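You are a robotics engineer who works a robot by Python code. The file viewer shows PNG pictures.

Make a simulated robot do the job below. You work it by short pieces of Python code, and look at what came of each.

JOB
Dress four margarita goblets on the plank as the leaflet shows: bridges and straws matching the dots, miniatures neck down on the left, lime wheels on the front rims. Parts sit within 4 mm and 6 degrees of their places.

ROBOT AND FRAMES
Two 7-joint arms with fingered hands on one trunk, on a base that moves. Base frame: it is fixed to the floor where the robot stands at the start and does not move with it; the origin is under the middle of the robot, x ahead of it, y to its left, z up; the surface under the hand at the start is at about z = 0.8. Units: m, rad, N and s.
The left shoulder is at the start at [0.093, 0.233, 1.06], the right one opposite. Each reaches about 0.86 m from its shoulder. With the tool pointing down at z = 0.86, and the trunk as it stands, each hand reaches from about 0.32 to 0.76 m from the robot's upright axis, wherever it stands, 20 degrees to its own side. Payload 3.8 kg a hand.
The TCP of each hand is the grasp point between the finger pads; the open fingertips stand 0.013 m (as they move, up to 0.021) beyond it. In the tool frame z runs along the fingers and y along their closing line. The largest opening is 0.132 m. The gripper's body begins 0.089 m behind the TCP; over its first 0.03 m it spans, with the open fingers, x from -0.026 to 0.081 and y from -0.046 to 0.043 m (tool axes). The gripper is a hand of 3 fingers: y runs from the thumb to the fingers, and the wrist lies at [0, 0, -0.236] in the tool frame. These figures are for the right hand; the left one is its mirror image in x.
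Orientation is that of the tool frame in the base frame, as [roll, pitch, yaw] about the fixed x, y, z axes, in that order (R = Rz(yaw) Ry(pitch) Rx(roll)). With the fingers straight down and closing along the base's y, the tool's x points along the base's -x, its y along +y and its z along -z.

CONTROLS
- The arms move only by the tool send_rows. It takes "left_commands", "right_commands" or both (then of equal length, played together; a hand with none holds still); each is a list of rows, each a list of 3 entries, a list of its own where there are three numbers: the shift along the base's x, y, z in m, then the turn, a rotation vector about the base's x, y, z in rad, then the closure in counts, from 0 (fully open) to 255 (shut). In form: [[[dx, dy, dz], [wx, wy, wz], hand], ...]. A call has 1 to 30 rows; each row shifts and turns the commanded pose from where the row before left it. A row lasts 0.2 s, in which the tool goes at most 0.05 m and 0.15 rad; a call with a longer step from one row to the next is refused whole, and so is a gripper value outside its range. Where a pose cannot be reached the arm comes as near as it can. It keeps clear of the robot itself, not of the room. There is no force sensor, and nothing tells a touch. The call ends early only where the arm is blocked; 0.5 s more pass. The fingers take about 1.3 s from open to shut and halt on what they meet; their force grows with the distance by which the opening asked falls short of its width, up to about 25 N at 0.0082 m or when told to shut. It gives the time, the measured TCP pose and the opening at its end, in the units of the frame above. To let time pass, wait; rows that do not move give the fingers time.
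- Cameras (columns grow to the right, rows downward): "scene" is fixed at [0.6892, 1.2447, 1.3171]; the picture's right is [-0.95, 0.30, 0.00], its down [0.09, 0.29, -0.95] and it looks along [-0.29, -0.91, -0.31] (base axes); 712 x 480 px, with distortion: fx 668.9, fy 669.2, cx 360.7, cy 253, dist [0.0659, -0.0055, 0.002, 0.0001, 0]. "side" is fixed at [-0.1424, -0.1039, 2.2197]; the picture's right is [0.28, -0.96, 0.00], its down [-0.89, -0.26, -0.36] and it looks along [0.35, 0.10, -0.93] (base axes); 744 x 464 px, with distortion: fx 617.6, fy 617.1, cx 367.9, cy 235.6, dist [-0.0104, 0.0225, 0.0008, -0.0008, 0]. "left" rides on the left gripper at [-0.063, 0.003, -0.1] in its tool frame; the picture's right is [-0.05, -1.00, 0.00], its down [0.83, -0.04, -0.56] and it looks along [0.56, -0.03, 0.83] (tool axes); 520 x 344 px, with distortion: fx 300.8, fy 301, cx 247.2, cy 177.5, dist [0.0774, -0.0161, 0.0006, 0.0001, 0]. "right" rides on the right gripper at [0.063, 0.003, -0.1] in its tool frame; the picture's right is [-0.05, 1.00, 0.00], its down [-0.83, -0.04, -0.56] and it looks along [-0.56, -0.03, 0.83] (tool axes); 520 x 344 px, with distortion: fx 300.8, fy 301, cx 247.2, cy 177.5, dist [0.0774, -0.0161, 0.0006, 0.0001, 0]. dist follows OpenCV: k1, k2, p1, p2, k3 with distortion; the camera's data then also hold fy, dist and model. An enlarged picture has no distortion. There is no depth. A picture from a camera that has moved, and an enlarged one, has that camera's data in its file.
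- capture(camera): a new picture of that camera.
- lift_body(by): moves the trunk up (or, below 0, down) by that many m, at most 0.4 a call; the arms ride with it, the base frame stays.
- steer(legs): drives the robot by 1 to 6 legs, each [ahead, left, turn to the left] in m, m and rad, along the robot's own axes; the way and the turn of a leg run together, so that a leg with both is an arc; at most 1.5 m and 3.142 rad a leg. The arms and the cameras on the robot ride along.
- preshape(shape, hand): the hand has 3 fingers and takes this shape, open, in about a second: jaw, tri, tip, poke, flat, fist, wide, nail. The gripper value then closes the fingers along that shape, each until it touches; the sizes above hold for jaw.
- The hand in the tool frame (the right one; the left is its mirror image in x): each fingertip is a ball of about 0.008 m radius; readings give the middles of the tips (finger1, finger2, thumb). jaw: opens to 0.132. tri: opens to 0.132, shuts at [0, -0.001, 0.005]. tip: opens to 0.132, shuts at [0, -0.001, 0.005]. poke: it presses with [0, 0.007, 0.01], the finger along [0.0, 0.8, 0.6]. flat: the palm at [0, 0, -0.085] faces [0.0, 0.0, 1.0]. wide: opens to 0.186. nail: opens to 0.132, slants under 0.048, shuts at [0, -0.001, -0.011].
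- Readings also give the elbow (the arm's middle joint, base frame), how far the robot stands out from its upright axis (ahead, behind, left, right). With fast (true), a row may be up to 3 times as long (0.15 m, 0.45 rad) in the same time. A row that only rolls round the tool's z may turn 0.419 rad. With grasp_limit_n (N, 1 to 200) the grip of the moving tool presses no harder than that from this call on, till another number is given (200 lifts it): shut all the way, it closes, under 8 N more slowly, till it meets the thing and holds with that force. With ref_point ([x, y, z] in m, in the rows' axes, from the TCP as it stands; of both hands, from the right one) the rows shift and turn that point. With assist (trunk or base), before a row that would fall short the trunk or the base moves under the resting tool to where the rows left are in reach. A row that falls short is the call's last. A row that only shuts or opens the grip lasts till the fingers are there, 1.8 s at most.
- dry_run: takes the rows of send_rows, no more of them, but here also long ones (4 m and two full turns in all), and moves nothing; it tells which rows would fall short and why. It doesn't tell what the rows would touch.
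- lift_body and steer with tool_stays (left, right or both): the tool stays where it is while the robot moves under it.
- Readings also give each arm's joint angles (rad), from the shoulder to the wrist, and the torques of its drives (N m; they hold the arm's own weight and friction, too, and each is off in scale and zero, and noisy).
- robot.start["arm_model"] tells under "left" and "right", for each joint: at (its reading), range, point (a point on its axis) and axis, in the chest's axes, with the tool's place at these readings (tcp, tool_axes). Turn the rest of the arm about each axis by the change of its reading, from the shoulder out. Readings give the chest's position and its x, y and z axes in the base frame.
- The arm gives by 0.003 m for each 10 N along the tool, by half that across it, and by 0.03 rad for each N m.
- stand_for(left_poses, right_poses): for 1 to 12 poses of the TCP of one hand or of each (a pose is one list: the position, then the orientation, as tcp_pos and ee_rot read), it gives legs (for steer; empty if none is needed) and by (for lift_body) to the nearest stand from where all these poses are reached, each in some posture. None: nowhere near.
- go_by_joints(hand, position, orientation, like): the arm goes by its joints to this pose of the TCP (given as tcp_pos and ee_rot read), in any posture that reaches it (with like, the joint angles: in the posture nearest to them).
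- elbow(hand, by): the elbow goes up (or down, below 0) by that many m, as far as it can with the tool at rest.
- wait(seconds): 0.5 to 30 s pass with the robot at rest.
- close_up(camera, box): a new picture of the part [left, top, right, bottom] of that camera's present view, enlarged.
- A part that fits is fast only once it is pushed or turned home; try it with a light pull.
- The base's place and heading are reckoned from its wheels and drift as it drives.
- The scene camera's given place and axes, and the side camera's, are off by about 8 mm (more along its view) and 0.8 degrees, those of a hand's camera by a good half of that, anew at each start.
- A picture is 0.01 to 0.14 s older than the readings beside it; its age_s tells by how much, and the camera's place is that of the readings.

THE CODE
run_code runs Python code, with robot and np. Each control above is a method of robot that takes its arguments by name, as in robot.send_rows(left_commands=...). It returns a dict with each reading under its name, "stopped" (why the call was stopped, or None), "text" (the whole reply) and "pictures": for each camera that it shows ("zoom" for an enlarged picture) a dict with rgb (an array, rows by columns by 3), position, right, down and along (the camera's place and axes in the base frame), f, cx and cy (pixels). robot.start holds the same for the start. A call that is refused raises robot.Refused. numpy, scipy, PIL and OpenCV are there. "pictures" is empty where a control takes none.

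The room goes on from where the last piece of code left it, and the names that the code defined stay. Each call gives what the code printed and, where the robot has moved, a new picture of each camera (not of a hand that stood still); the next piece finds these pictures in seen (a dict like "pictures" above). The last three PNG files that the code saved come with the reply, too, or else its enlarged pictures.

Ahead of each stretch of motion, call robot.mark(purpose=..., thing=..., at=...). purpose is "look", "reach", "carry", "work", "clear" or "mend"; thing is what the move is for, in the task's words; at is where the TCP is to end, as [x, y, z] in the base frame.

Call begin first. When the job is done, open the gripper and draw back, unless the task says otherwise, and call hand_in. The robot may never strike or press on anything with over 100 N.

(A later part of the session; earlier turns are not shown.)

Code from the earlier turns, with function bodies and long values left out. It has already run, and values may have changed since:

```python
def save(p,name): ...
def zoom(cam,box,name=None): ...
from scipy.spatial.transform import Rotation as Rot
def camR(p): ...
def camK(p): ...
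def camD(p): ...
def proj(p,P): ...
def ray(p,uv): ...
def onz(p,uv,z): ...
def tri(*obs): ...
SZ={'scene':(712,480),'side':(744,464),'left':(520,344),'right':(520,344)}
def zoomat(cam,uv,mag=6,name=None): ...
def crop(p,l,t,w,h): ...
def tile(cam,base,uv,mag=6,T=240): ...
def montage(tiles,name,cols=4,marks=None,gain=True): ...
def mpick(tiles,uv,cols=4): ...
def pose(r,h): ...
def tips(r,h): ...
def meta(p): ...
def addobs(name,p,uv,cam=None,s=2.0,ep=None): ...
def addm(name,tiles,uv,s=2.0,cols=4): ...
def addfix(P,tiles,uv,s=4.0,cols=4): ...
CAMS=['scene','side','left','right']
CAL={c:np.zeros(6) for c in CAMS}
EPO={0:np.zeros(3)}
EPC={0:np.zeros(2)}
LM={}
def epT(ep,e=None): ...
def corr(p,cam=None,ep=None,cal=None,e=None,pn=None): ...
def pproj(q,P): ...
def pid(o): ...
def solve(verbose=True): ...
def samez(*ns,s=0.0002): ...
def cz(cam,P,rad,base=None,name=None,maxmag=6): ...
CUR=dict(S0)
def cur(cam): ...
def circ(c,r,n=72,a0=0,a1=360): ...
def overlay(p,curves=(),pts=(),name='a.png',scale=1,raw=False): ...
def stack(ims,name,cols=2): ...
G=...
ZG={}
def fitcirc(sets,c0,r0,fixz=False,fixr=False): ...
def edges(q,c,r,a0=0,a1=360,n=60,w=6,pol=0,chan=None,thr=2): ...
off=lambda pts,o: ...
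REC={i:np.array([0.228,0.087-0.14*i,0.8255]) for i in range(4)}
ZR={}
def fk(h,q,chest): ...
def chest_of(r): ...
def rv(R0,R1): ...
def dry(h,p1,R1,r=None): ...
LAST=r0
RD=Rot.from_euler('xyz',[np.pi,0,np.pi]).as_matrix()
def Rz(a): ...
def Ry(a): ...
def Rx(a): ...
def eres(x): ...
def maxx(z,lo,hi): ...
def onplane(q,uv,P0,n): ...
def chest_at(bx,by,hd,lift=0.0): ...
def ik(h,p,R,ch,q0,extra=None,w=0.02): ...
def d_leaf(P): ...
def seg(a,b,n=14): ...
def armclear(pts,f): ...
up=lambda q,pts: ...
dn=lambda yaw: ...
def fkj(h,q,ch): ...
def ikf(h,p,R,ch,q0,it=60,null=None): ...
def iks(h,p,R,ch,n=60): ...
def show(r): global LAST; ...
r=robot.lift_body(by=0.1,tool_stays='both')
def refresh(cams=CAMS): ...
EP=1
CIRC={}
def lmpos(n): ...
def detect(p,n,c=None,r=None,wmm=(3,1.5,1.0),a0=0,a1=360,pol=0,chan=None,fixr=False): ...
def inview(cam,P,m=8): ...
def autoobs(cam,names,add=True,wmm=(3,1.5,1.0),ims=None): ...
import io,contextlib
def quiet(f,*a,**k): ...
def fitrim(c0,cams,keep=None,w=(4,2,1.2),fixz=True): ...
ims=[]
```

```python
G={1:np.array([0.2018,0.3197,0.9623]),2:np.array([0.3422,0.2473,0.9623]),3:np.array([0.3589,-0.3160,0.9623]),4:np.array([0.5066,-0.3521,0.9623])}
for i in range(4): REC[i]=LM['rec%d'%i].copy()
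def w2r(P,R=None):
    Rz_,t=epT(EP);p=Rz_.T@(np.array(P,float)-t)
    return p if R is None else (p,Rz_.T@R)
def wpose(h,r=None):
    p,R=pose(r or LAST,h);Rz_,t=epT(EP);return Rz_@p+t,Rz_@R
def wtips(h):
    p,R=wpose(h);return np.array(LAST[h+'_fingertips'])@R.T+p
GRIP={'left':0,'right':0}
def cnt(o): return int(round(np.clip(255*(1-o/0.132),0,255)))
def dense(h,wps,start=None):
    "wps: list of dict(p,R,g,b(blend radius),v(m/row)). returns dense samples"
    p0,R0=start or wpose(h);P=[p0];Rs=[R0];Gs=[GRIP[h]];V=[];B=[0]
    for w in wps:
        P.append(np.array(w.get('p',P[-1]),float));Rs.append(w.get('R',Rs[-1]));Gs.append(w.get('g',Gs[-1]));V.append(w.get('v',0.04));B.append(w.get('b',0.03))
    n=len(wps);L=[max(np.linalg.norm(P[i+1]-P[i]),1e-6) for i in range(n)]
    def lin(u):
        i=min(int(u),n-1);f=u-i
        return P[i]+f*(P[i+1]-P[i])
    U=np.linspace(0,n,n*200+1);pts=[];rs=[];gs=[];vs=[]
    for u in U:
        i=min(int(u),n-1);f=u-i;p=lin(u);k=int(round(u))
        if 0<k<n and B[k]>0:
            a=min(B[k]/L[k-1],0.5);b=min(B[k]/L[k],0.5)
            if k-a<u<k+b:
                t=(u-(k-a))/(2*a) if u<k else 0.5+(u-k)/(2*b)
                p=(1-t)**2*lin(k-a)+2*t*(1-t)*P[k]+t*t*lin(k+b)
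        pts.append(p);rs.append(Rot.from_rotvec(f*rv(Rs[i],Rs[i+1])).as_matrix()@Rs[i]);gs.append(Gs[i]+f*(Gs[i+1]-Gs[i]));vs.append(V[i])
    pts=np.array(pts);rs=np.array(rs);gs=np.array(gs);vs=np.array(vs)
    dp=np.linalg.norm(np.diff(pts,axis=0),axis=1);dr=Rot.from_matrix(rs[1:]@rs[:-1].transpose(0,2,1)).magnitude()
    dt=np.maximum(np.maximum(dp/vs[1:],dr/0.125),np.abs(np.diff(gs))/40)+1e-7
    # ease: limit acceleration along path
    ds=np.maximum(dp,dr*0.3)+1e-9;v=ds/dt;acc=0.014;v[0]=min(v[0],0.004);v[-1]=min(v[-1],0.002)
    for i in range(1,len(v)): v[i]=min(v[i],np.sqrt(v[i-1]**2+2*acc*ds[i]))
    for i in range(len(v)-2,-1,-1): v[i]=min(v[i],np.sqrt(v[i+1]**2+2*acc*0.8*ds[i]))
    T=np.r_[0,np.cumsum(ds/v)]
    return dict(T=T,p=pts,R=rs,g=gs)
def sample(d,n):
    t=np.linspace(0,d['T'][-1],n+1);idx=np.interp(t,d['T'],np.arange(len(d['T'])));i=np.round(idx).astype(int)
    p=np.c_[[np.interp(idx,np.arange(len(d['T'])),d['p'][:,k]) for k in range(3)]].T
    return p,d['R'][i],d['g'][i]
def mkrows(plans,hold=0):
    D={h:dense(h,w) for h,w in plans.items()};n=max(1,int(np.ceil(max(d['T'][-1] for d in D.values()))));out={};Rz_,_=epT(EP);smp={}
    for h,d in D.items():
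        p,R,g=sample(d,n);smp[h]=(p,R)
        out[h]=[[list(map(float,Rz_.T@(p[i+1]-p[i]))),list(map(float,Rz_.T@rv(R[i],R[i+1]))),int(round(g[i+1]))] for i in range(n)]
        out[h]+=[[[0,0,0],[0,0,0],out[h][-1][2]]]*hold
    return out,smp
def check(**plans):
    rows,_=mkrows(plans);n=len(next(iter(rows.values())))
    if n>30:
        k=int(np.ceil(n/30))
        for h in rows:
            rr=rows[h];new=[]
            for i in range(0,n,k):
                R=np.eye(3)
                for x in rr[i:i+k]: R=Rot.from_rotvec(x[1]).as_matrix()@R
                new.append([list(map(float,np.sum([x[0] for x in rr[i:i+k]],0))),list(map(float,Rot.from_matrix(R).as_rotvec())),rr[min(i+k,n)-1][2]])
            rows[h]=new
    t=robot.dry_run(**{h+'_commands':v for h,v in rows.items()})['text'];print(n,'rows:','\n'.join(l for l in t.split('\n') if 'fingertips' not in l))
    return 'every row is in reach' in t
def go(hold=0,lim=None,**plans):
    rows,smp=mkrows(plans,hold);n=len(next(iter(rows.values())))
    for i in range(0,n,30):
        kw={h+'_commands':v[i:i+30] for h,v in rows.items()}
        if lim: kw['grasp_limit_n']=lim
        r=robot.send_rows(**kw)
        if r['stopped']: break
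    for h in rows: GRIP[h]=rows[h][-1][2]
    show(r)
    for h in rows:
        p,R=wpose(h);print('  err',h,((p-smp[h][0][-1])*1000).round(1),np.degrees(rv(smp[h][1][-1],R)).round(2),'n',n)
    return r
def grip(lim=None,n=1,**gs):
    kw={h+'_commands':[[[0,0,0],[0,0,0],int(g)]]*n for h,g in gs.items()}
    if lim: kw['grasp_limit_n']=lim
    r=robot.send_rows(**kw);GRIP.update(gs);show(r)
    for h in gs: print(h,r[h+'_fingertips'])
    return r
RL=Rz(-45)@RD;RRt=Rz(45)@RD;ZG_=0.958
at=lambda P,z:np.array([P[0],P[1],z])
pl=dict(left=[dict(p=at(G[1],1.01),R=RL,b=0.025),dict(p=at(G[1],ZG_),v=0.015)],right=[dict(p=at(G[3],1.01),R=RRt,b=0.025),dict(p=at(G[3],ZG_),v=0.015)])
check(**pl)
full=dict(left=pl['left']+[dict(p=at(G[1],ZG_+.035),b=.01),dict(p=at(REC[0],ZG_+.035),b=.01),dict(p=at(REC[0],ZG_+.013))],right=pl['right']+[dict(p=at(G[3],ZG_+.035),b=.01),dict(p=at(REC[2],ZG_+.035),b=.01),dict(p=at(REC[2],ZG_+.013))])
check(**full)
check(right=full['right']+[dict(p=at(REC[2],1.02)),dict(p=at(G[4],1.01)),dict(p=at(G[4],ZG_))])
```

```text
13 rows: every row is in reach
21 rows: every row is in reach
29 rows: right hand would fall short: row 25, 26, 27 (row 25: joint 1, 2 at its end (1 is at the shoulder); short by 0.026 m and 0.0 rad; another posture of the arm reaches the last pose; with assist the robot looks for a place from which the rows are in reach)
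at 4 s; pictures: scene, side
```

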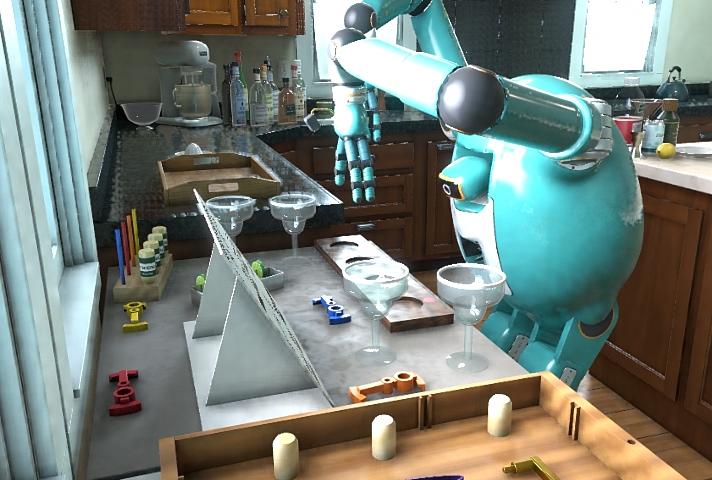

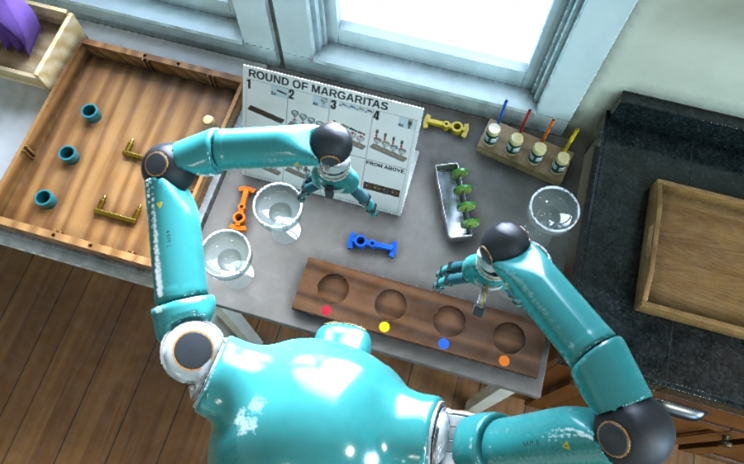

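```python
ch=chest_of(LAST);qR=np.array(LAST['right_joint angles'])
o=iks('right',at(G[3],1.035),RRt,ch,120)
o=[x for x in o if x[0][5]>0]
for q,pts,m in sorted(o,key=lambda x:x[0][0])[::3]:
    P=np.array([fk('right',qR+(q-qR)*t,ch)[0] for t in np.linspace(0,1,21)])
    dev=np.linalg.norm(np.cross(P-P[0],(P[-1]-P[0])/np.linalg.norm(P[-1]-P[0])),axis=1).max()
    print(q.round(2),pts[3].round(3),round(m,2),'dev',dev.round(3),'minz',P[:,2].min().round(3))
```

```text
[-1.13  2.33  1.57  1.69 -1.24  1.54  1.47] [ 0.11  -0.482  1.271] 0.02 dev 0.035 minz 1.035
[-1.13  2.33  1.57  1.69 -1.24  1.54  1.47] [ 0.11  -0.482  1.271] 0.02 dev 0.035 minz 1.035
[-0.8   2.36  1.14  1.7  -1.1   1.41  1.41] [ 0.104 -0.468  1.307] 0.2 dev 0.026 minz 1.035
[-0.39  2.55  0.54  1.72 -0.79  1.17  1.23] [ 0.096 -0.42   1.369] 0.02 dev 0.02 minz 1.035
[-0.39  2.55  0.54  1.72 -0.79  1.17  1.23] [ 0.096 -0.42   1.369] 0.02 dev 0.02 minz 1.035
[ 1.26  1.28 -0.51  1.84 -1.52  1.99  1.62] [ 0.155 -0.498  1.15 ] 0.02 dev 0.11 minz 1.035
[ 1.32  1.34 -0.62  1.85 -1.47  1.91  1.61] [ 0.148 -0.502  1.169] 0.1 dev 0.109 minz 1.035
[ 1.44  1.41 -0.81  1.85 -1.41  1.81  1.6 ] [ 0.14  -0.506  1.197] 0.2 dev 0.107 minz 1.035
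[ 1.59  1.47 -1.03  1.86 -1.35  1.71  1.58] [ 0.133 -0.506  1.224] 0.3 dev 0.106 minz 1.035
[ 1.91 -0.25  1.45  1.87  1.55  1.99 -0.44] [ 0.239 -0.07   1.151] 0.02 dev 0.422 minz 1.033
[ 1.92 -0.25  1.45  1.87  1.54  1.98 -0.44] [ 0.239 -0.069  1.152] 0.03 dev 0.423 minz 1.033
[ 2.37 -0.17  2.04  1.86  1.27  1.53 -0.37] [ 0.212 -0.055  1.274] 0.23 dev 0.461 minz 1.016
[ 2.48  1.45 -2.2   1.86 -1.1   1.31  1.44] [ 0.112 -0.472  1.336] 0.37 dev 0.097 minz 1.028
[ 2.58  1.41 -2.34  1.85 -1.05  1.25  1.41] [ 0.11  -0.462  1.351] 0.23 dev 0.094 minz 1.025
[ 2.68  1.35 -2.5   1.85 -0.98  1.17  1.35] [ 0.109 -0.447  1.371] 0.07 dev 0.088 minz 1.019
at 4 s; pictures: none, as the robot has not moved
```

```python
qt,e,pts=ikf('right',at(G[3],1.035),RRt,ch,np.array([1.9,1.5,-1.4,1.86,-1.25,1.55,1.55]))
P=np.array([fk('right',qR+(qt-qR)*t,ch)[0] for t in np.linspace(0,1,9)]);print(qt.round(2),P.round(3))
assert d_leaf(P).min()>0.1 and P[:,2].min()>1.02
def gbj(h,p,R,like=None):
    pr,Rr=w2r(p,R);kw=dict(hand=h,position=list(map(float,pr)),orientation=list(map(float,Rot.from_matrix(Rr).as_euler('xyz'))))
    if like is not None: kw['like']=list(map(float,like))
    r=robot.go_by_joints(**kw);show(r);return r
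def mark(purpose,thing,P): robot.mark(purpose=purpose,thing=thing,at=[round(float(v),4) for v in P])
mark('reach','goblets',at(G[3],ZG_))
r=gbj('right',at(G[3],1.035),RRt,qt)
pl=dict(left=[dict(p=at(G[1],1.01),R=RL,b=0.025),dict(p=at(G[1],ZG_),v=0.015)],right=[dict(p=at(G[3],ZG_),R=RRt,v=0.015)])
if not r['stopped'] and check(**pl): go(**pl)
```

```text
[ 1.89  1.51 -1.42  1.87 -1.27  1.57  1.55] [[ 0.215 -0.212  1.129]
 [ 0.238 -0.268  1.151]
 [ 0.252 -0.315  1.155]
 [ 0.265 -0.348  1.142]
 [ 0.281 -0.363  1.118]
 [ 0.3   -0.361  1.09 ]
 [ 0.32  -0.347  1.063]
 [ 0.34  -0.33   1.044]
 [ 0.359 -0.316  1.035]]
stopped None t 7.8 base [-0.0923, -0.0057, -0.006] chest [-0.0832, -0.0008, 1.1558] 15.0
left [0.3366, 0.0984, 1.0743] [3.14, -0.001, 3.14] open 0.1319 q [1.888, 0.96, -1.096, 1.838, -1.292, 1.766, -0.229] el [0.2437, 0.3736, 1.245]
right [0.3574, -0.3162, 1.0352] [-3.141, -0.002, -2.355] open 0.1322 q [1.834, 1.508, -1.353, 1.864, -1.286, 1.592, 1.55] el [0.1243, -0.4984, 1.2571]
13 rows: every row is in reach
stopped None t 10.8 base [-0.0923, -0.0057, -0.006] chest [-0.0834, -0.0007, 1.1558] 15.0
left [0.2012, 0.3192, 0.9578] [-3.136, 0.001, 2.357] open 0.1319 q [1.253, 1.876, -0.955, 2.477, -1.363, 1.356, -1.391] el [0.0116, 0.5419, 1.2535]
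right [0.3573, -0.3161, 0.9572] [3.139, -0.003, -2.356] open 0.1322 q [1.688, 1.487, -1.396, 1.918, -1.396, 1.429, 1.578] el [0.1285, -0.5044, 1.2332]
  err left [-0.2 -1.  -0.2] [-0.27  0.19  0.14] n 13
  err right [-0.2 -0.4 -0.8] [-0.02  0.23  0.1 ] n 13
at 11 s; pictures: scene, right, left, side
```

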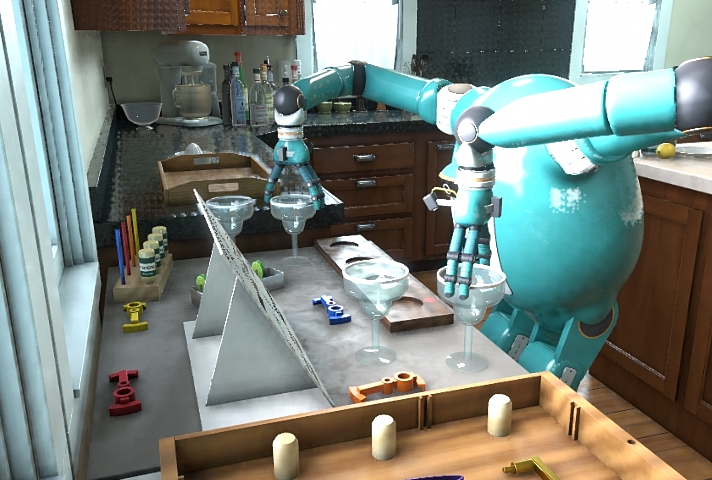

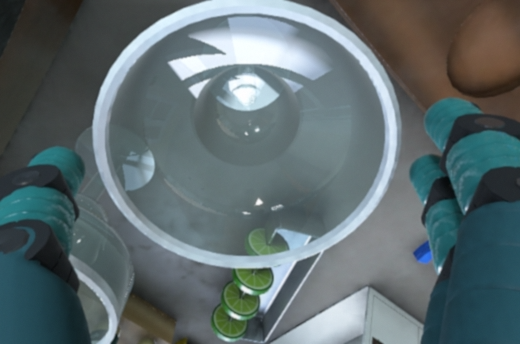

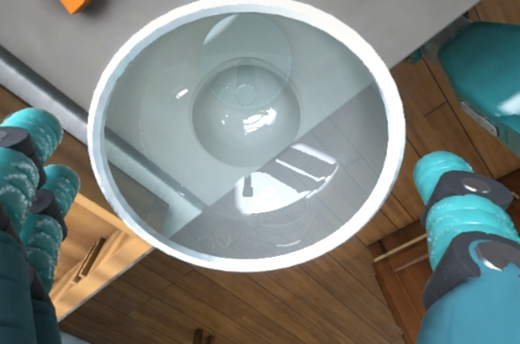

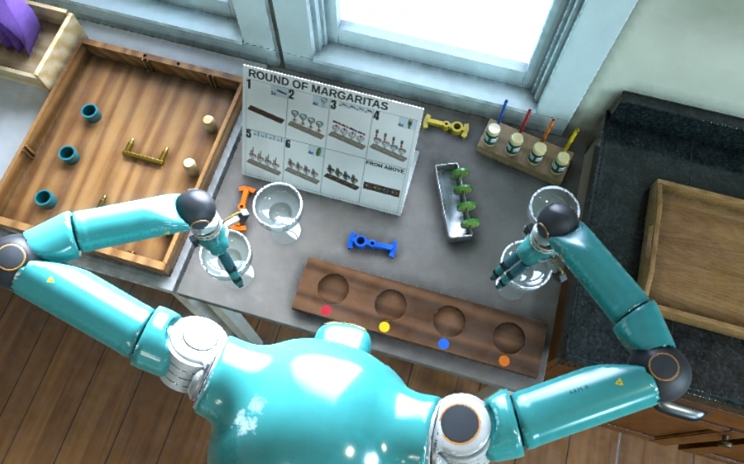

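```python
refresh()
zoom('side',[325,100,385,150],'a.png');zoom('side',[358,170,410,205],'b.png')
def rimfit_hand(cam,c0,fixz=False,ims=None,arc=(-100,100)):
    p=cur(cam);q=corr(p,cam,EP);c=np.array(c0,float);r=0.0555
    for ww in(9,4,2.5):
        a=np.degrees(np.arctan2(*(c-q['position'])[[1,0]]))
        e1=edges(q,c,r,a+arc[0],a+arc[1],w=ww,pol=-1,thr=3);e2=edges(q,c,r-0.004,a+120,a+240,w=min(ww,5),pol=1,thr=3,n=30)
        c,r,e=fitcirc([(q,e1),(q,e2,-0.004)],c,r,fixz,True)
    if ims is not None: ims.append(overlay(q,[circ(c,r),circ(c,r-.004)],name=None,raw=True,scale=1.5))
    return c,e
ims=[]
print(rimfit_hand('left',G[1],ims=ims),G[1]);print(rimfit_hand('right',G[3],ims=ims),G[3]);stack(ims,'c.png')
```

```text
(array([0.2036, 0.3192, 0.963 ]), 0.10804913297610658) [0.2018 0.3197 0.9623]
(array([ 0.3585, -0.315 ,  0.9631]), 0.14993349470567371) [ 0.3589 -0.316   0.9623]
at 11 s; pictures: a.png, b.png, c.png
```

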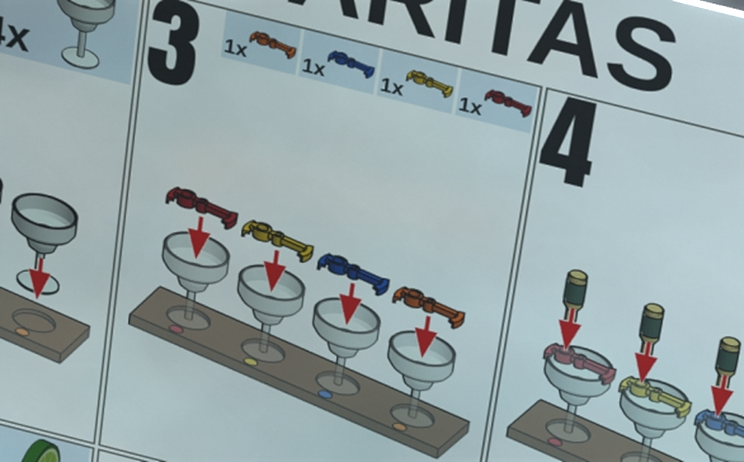

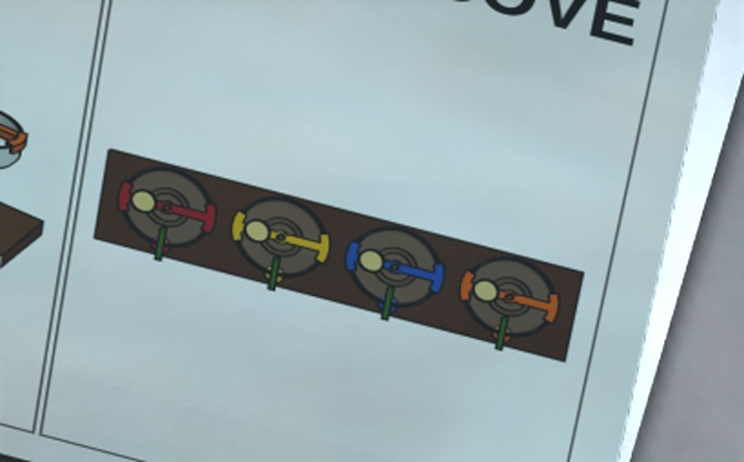

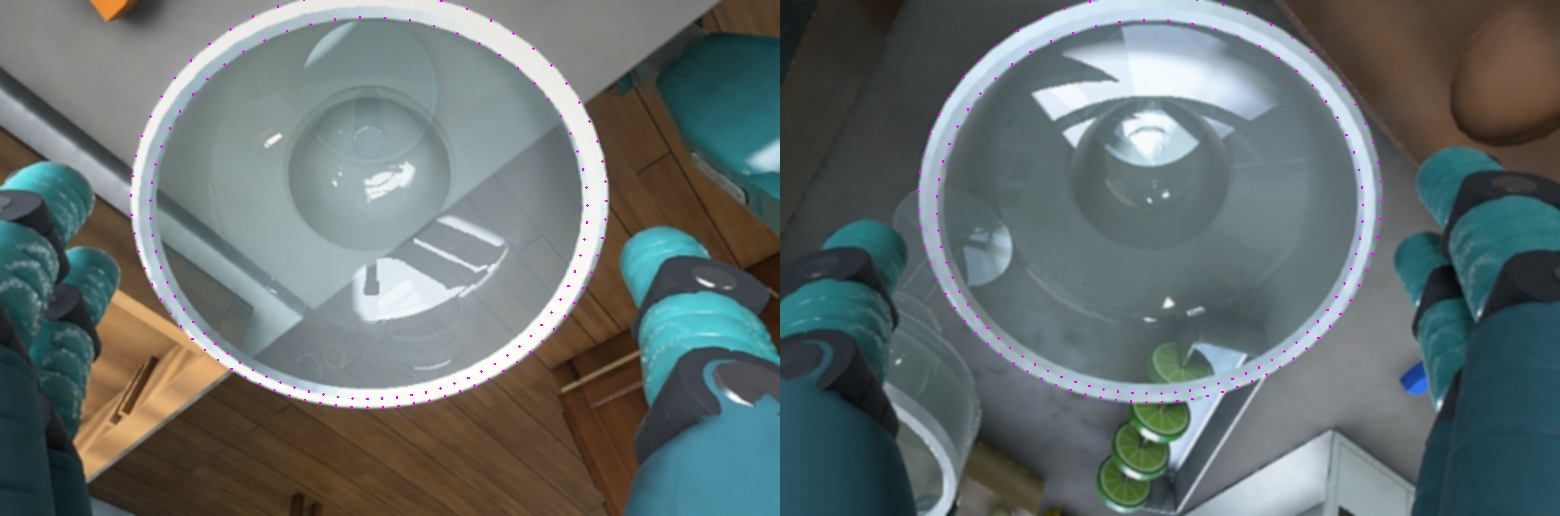

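```python
def rimobs(name,cam,c0,s=1.0,add=True):
    if cam in('left','right'):
        c,e=rimfit_hand(cam,c0);p=cur(cam);s=0.5
    else:
        p=cz(cam,c0,0.066);q=corr(p);c=np.array(c0,float);r=0.0555
        for ww in(2.5,1.2,1.0):
            ppm=q['f']/((c-q['position'])@q['along'])/1000;a=np.degrees(np.arctan2(*(c-q['position'])[[1,0]]))
            ee=edges(q,c,r,a-100,a+100,w=ww*ppm,pol=-1,thr=3);c,r,e=fitcirc([(q,ee)],c,r,True,True)
    print(name,cam,c,round(e,2))
    if add: addobs(name,p,proj(corr(p,cam,EP),c)[0],cam,s=s)
rimobs('G1','left',G[1]);rimobs('G1','side',G[1],1.5);rimobs('G1','scene',G[1],2)
rimobs('G3','right',G[3]);rimobs('G3','side',G[3],1.5);rimobs('G3','scene',G[3],2)
addobs('G3',ZG[3,'right'],proj(corr(ZG[3,'right']),np.array([0.3586,-0.3151,0.9623]))[0],'right',s=2.5,ep=0)
for c in('left','right'): autoobs(c,['rec2','rec3','oB'] if c=='right' else [])
_=solve(False);print(CAL,LM['G1'],LM['G3'])
mark('reach','goblets',at(G[1],ZG_))
grip(lim=14,left=cnt(0.095),right=cnt(0.095))
```

```text
G1 left [0.2036 0.3192 0.963 ] 0.11
G1 side [0.2017 0.3193 0.9623] 0.16
G1 scene [0.2024 0.3214 0.9623] 0.17
G3 right [ 0.3585 -0.315   0.9631] 0.15
G3 side [ 0.3581 -0.3158  0.9623] 0.21
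G3 scene [ 0.3576 -0.3194  0.9623] 0.22
right rec2 d [-0.7  2.1] r 0.0376 e 0.23 26 REJ
rms 0.336246943068308
ep 1 [ 0.0008 -0.0005  0.0019] [0.0005 0.0006 0.0014]
{'scene': array([ 0.0002, -0.0082, -0.0093,  0.0076,  0.0025,  0.0099]), 'side': array([-0.0017, -0.0001, -0.0072, -0.0009,  0.0017,  0.0009]), 'left': array([ 0.0005,  0.0009,  0.0028,  0.0031, -0.0055,  0.008 ]), 'right': array([ 0.0003,  0.0019,  0.0001,  0.0042, -0.0012,  0.0073])} [0.2023 0.3197 0.9616] [ 0.3581 -0.3151  0.9633]
stopped None t 12.3 base [-0.0923, -0.0057, -0.006] chest [-0.0833, -0.0006, 1.1558] 15.0
left [0.2014, 0.3197, 0.9577] [-3.141, -0.001, 2.359] open 0.1026 q [1.253, 1.876, -0.955, 2.477, -1.367, 1.356, -1.389] el [0.0116, 0.5419, 1.2535]
right [0.3573, -0.3159, 0.9573] [3.141, -0.001, -2.356] open 0.1021 q [1.689, 1.487, -1.396, 1.918, -1.398, 1.428, 1.578] el [0.1285, -0.5044, 1.2332]
left [[-0.0126, 0.058, 0.0052], [0.0113, 0.0574, 0.0058], [0.0004, -0.0634, 0.0056]]
right [[0.0118, 0.058, 0.0043], [-0.0114, 0.0573, 0.0049], [0.0003, -0.0617, 0.0054]]
at 12 s; pictures: scene, right, left, side, 223_zoom.png, 224_zoom.png, 225_zoom.png
```

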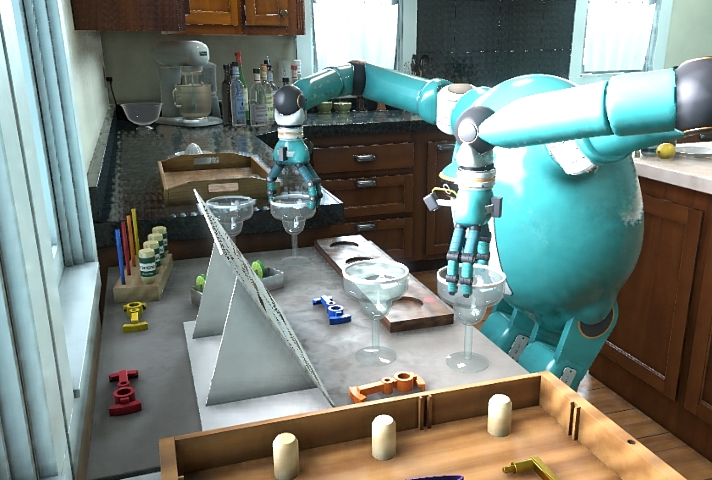

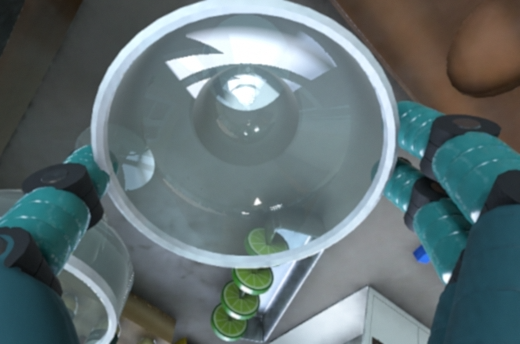

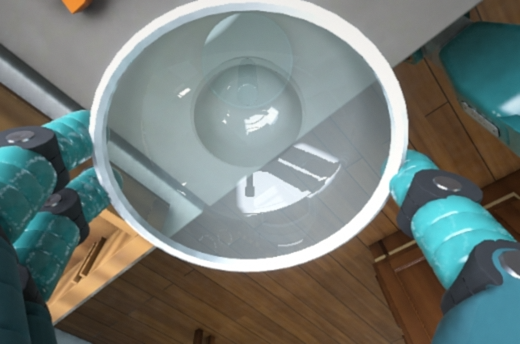

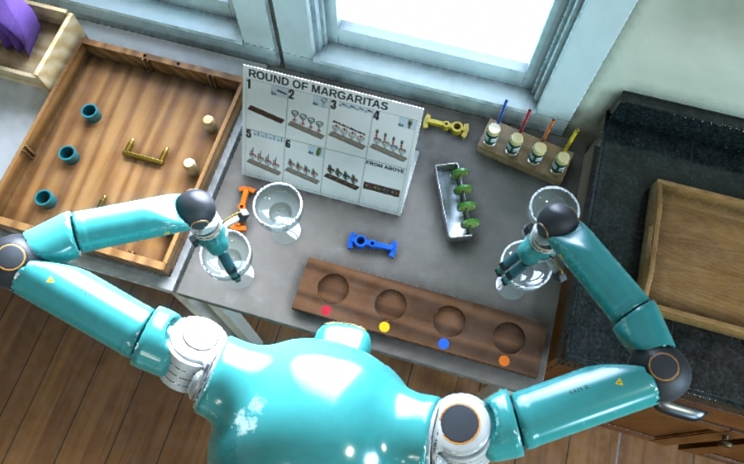

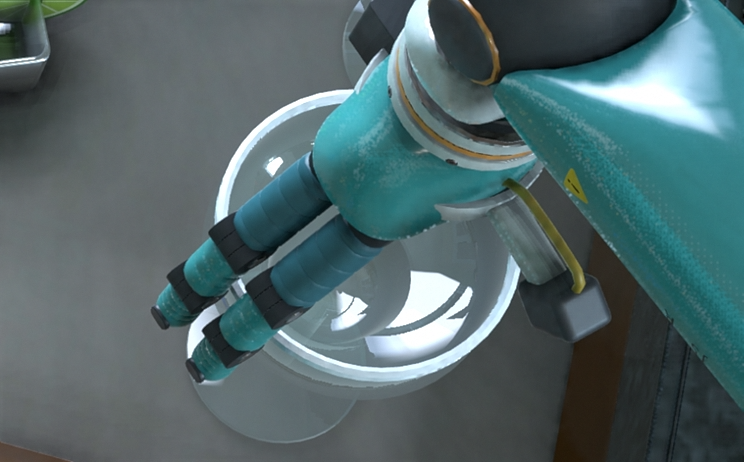

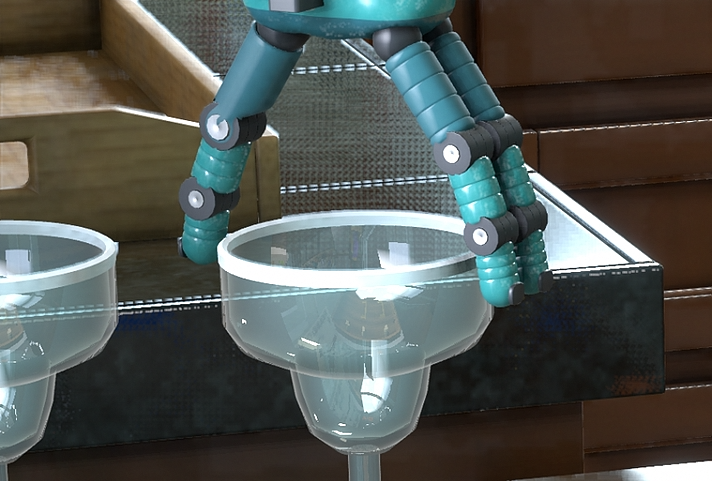

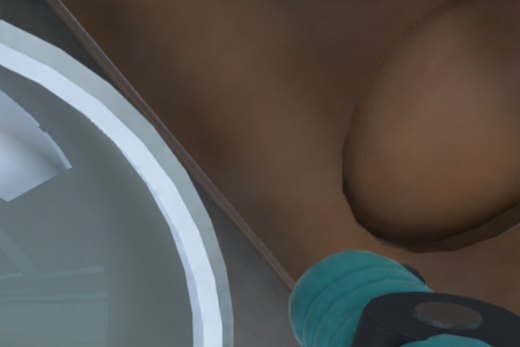

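```python
refresh(['left','right'])
OFF={}
for h,g in(('left',1),('right',3)):
    c,e=rimfit_hand(h,G[g]);p,R=wpose(h);OFF[h]=c-p;print(h,c,e,OFF[h])
pl={}
for h,i in(('left',0),('right',2)):
    p,R=wpose(h);t=REC[i]-OFF[h]
    pl[h]=[dict(p=at(p,ZG_+.042),b=.012,v=.015),dict(p=at(t,ZG_+.042),b=.012,v=.03),dict(p=at(t,ZG_+.027),v=.012)]
mark('carry','goblets',at(REC[0],ZG_+.0135))
if check(**pl): go(**pl)
refresh()
ims=[]
for h,i in(('left',0),('right',2)):
    p,R=wpose(h);c,e=rimfit_hand(h,p+OFF[h]);print(h,c,e,c-p,c-REC[i])
    for cam in('scene','side'):
        z=cz(cam,REC[i],0.05);ims.append(overlay(z,[circ(REC[i],.0375),circ(c-[0,0,.158],.036)],name=None))
stack(ims,'a.png')
```

```text
left [0.2031 0.3188 0.9632] 0.12936054459652194 [ 0.0015 -0.0003  0.0055]
right [ 0.3586 -0.315   0.9629] 0.15170985501801404 [-0.0001  0.0011  0.0056]
13 rows: every row is in reach
stopped None t 15.3 base [-0.0923, -0.0057, -0.006] chest [-0.0829, -0.0008, 1.1555] 15.1
left [0.2227, 0.087, 0.9855] [-3.14, -0.001, 2.359] open 0.1023 q [1.714, 0.944, -1.093, 2.306, -1.403, 1.644, -0.606] el [0.2482, 0.3845, 1.1917]
right [0.2252, -0.1938, 0.9858] [3.142, -0.003, -2.356] open 0.1016 q [1.869, 1.403, -1.365, 2.431, -1.323, 1.429, 2.204] el [0.153, -0.4827, 1.257]
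  err left [-0.9 -1.6  0.5] [-0.04  0.04  0.  ] n 13
  err right [ 0.4 -0.   0.8] [-0.12  0.04  0.  ] n 13
left [0.2241 0.0857 0.989 ] 0.14688573945326097 [ 0.0008 -0.0008  0.0035] [-0.0015 -0.0021  0.1633]
right [ 0.2251 -0.1955  0.99  ] 0.2368247670651633 [-0.0013 -0.0012  0.0042] [-0.0008 -0.0023  0.1642]
at 15 s; pictures: scene, right, left, side, a.png
```

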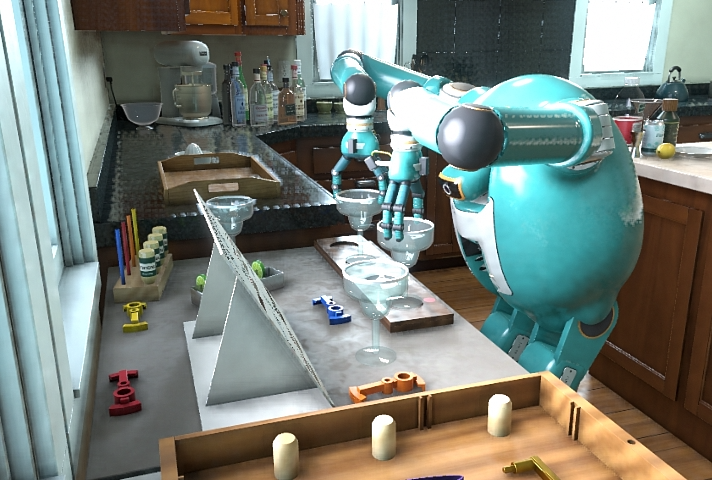

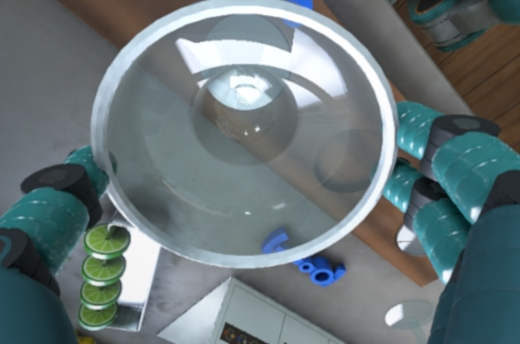

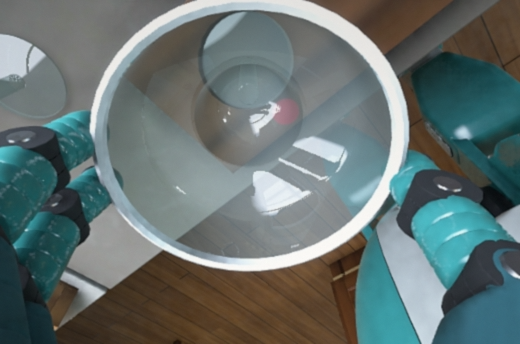

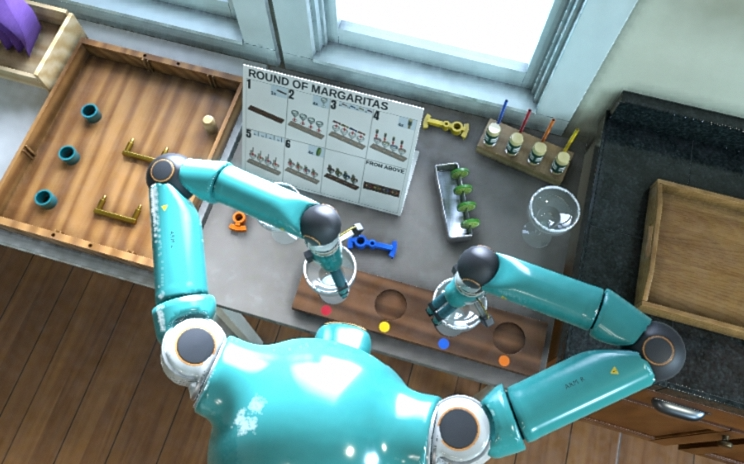

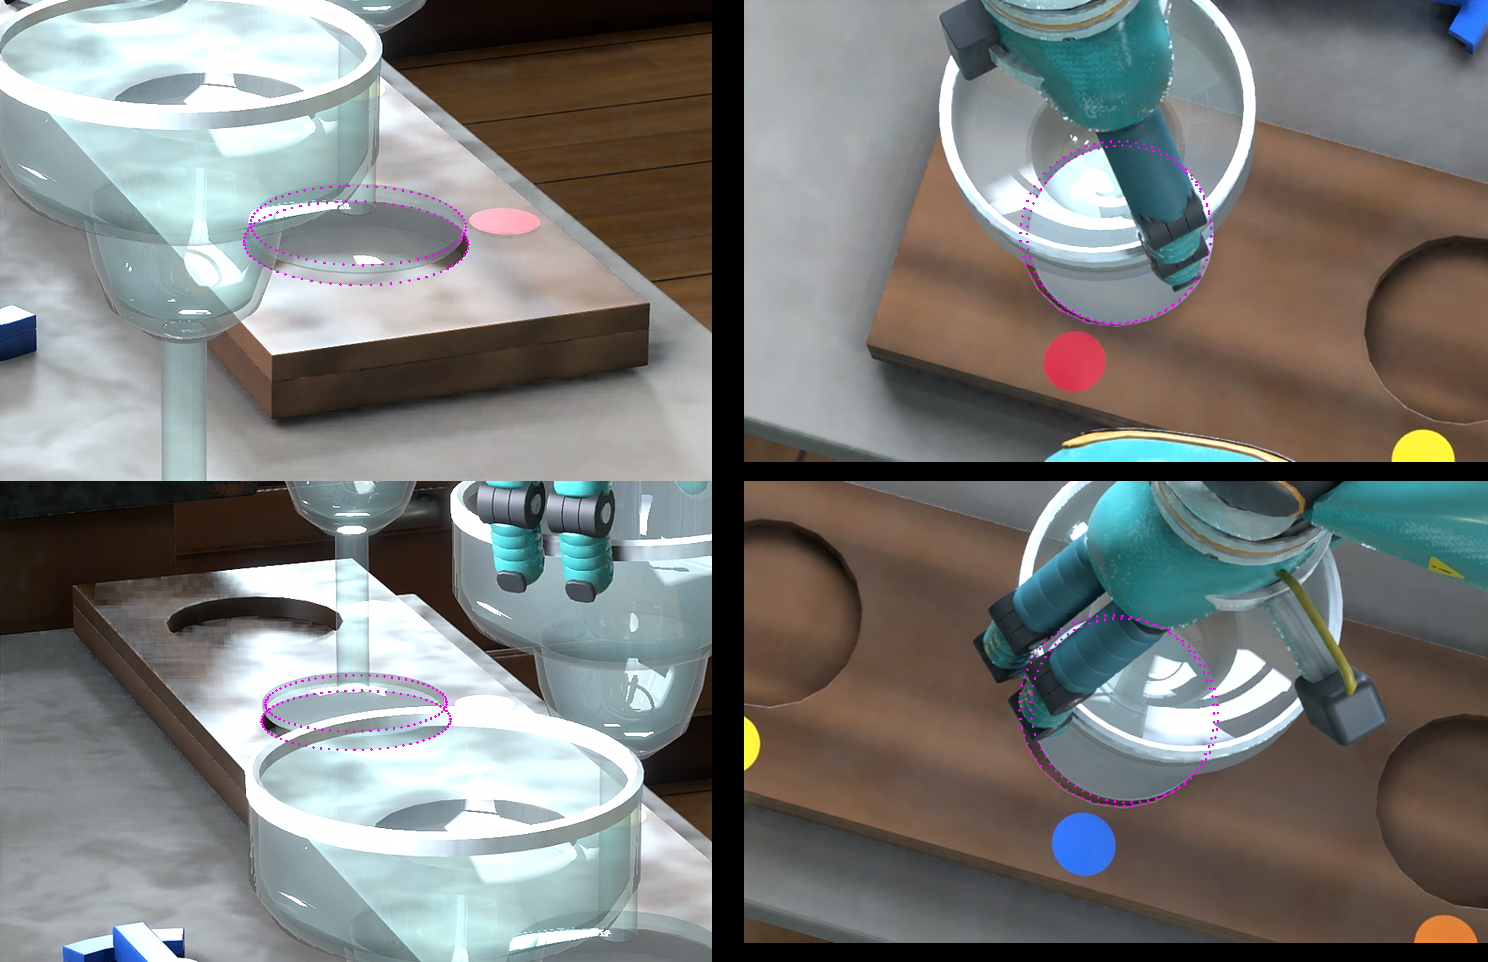

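```python
def enh(p,lo=1,hi=99):
    q=dict(p);a=p['rgb'].astype(float);l,h=np.percentile(a,[lo,hi]);q['rgb']=(np.clip((a-l)/(h-l),0,1)*255).astype(np.uint8);return q
def footfit(h,i,zf,c0=None,ims=None,cams=('side',)):
    c=at(REC[i] if c0 is None else c0,zf);out={}
    for cam in (h,)+tuple(cams):
        p=cz(cam,c,0.045);q=corr(p);cc=c.copy()
        ppm=q['f']/((c-q['position'])@q['along'])/1000;a=np.degrees(np.arctan2(*(c-q['position'])[[1,0]]))
        arc=(a+90,a+270) if cam!='side' else (a+110,a+250)
        for ww in(3,1.5,1):
            ee=edges(q,cc,0.036,arc[0],arc[1],w=ww*ppm,pol=-1,thr=0.7)
            cc,_,e=fitcirc([(q,ee)],cc,0.036,True,True)
        out[cam]=cc;print(h,cam,'foot-rec mm',((cc-REC[i])*1000).round(1),round(e,2),len(ee))
        if ims is not None: ims.append(overlay(enh(p),[circ(REC[i],.0375,36),circ(cc,.036,18)],name=None,scale=1.4 if cam==h else 1))
    return out
ims=[];footfit('left',0,0.831,ims=ims);footfit('right',2,0.832,ims=ims);stack(ims,'a.png')
```

```text
left left foot-rec mm [-1.1 -3.1  5.3] 0.07 60
left side foot-rec mm [-1.9 -2.9  5.3] 0.06 60
right right foot-rec mm [-1.3 -2.9  6.3] 0.1 47
right side foot-rec mm [-0.2 -1.8  6.3] 0.09 52
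at 15 s; pictures: a.png
```

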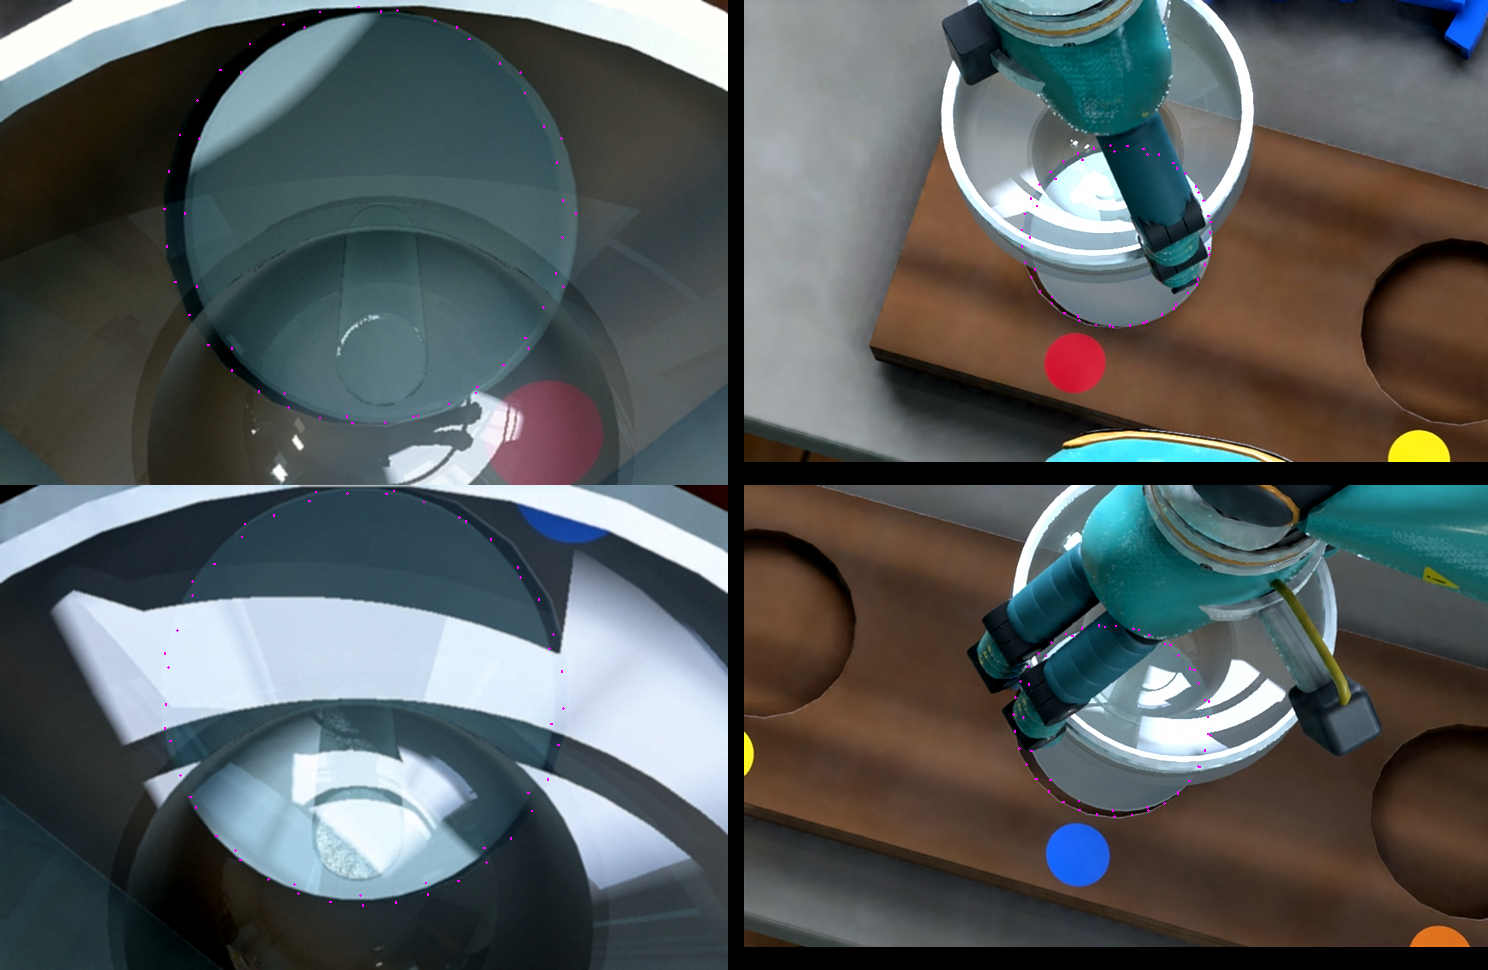

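```python
pl={}
for h,d,dz in(('left',[.0015,.003,0],.0138),('right',[0.0001,.002,0],.0146)):
    p,R=wpose(h);pl[h]=[dict(p=p+d-[0,0,.001],v=.002,b=0.001),dict(p=p+d-[0,0,dz],v=.004)]
mark('carry','goblets',pl['left'][-1]['p'])
go(**pl)
refresh();ims=[]
for h,i in(('left',0),('right',2)):
    p,R=wpose(h);c,e=rimfit_hand(h,p+OFF[h]);print(h,c,e,c-p,c-REC[i])
    footfit(h,i,0.8177,ims=ims)
stack(ims,'a.png')
stack([cz('scene',REC[0],0.05),cz('scene',REC[2],0.05)],'b.png')
```

```text
stopped None t 16.8 base [-0.0923, -0.0057, -0.006] chest [-0.0837, -0.0007, 1.1557] 15.0
left [0.2249, 0.0907, 0.9735] [-3.141, 0.001, 2.359] open 0.102 q [1.686, 0.951, -1.108, 2.314, -1.44, 1.634, -0.614] el [0.2452, 0.3879, 1.1876]
right [0.2242, -0.1914, 0.9726] [3.14, -0.001, -2.356] open 0.1012 q [1.84, 1.382, -1.379, 2.438, -1.368, 1.408, 2.227] el [0.1612, -0.4803, 1.2506]
  err left [0.7 0.7 1.8] [-0.04 -0.12 -0.  ] n 5
  err right [-1.1  0.4  1.4] [ 0.16  0.   -0.  ] n 5
left [0.2273 0.0903 0.9801] 0.25475561933702656 [0.0018 0.0001 0.0066] [0.0016 0.0025 0.1543]
left left foot-rec mm [-0.2  2.  -8. ] 0.14 56
left side foot-rec mm [-0.1  1.3 -8. ] 0.11 60
right [ 0.224  -0.1919  0.9777] 0.13703046764491236 [-0.0014 -0.      0.0051] [-0.0019  0.0012  0.1519]
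right right foot-rec mm [-1.9  1.1 -8. ] 0.1 59
right side foot-rec mm [-0.1  1.  -8. ] 0.17 47
at 17 s; pictures: scene, right, left, side, a.png, b.png
```

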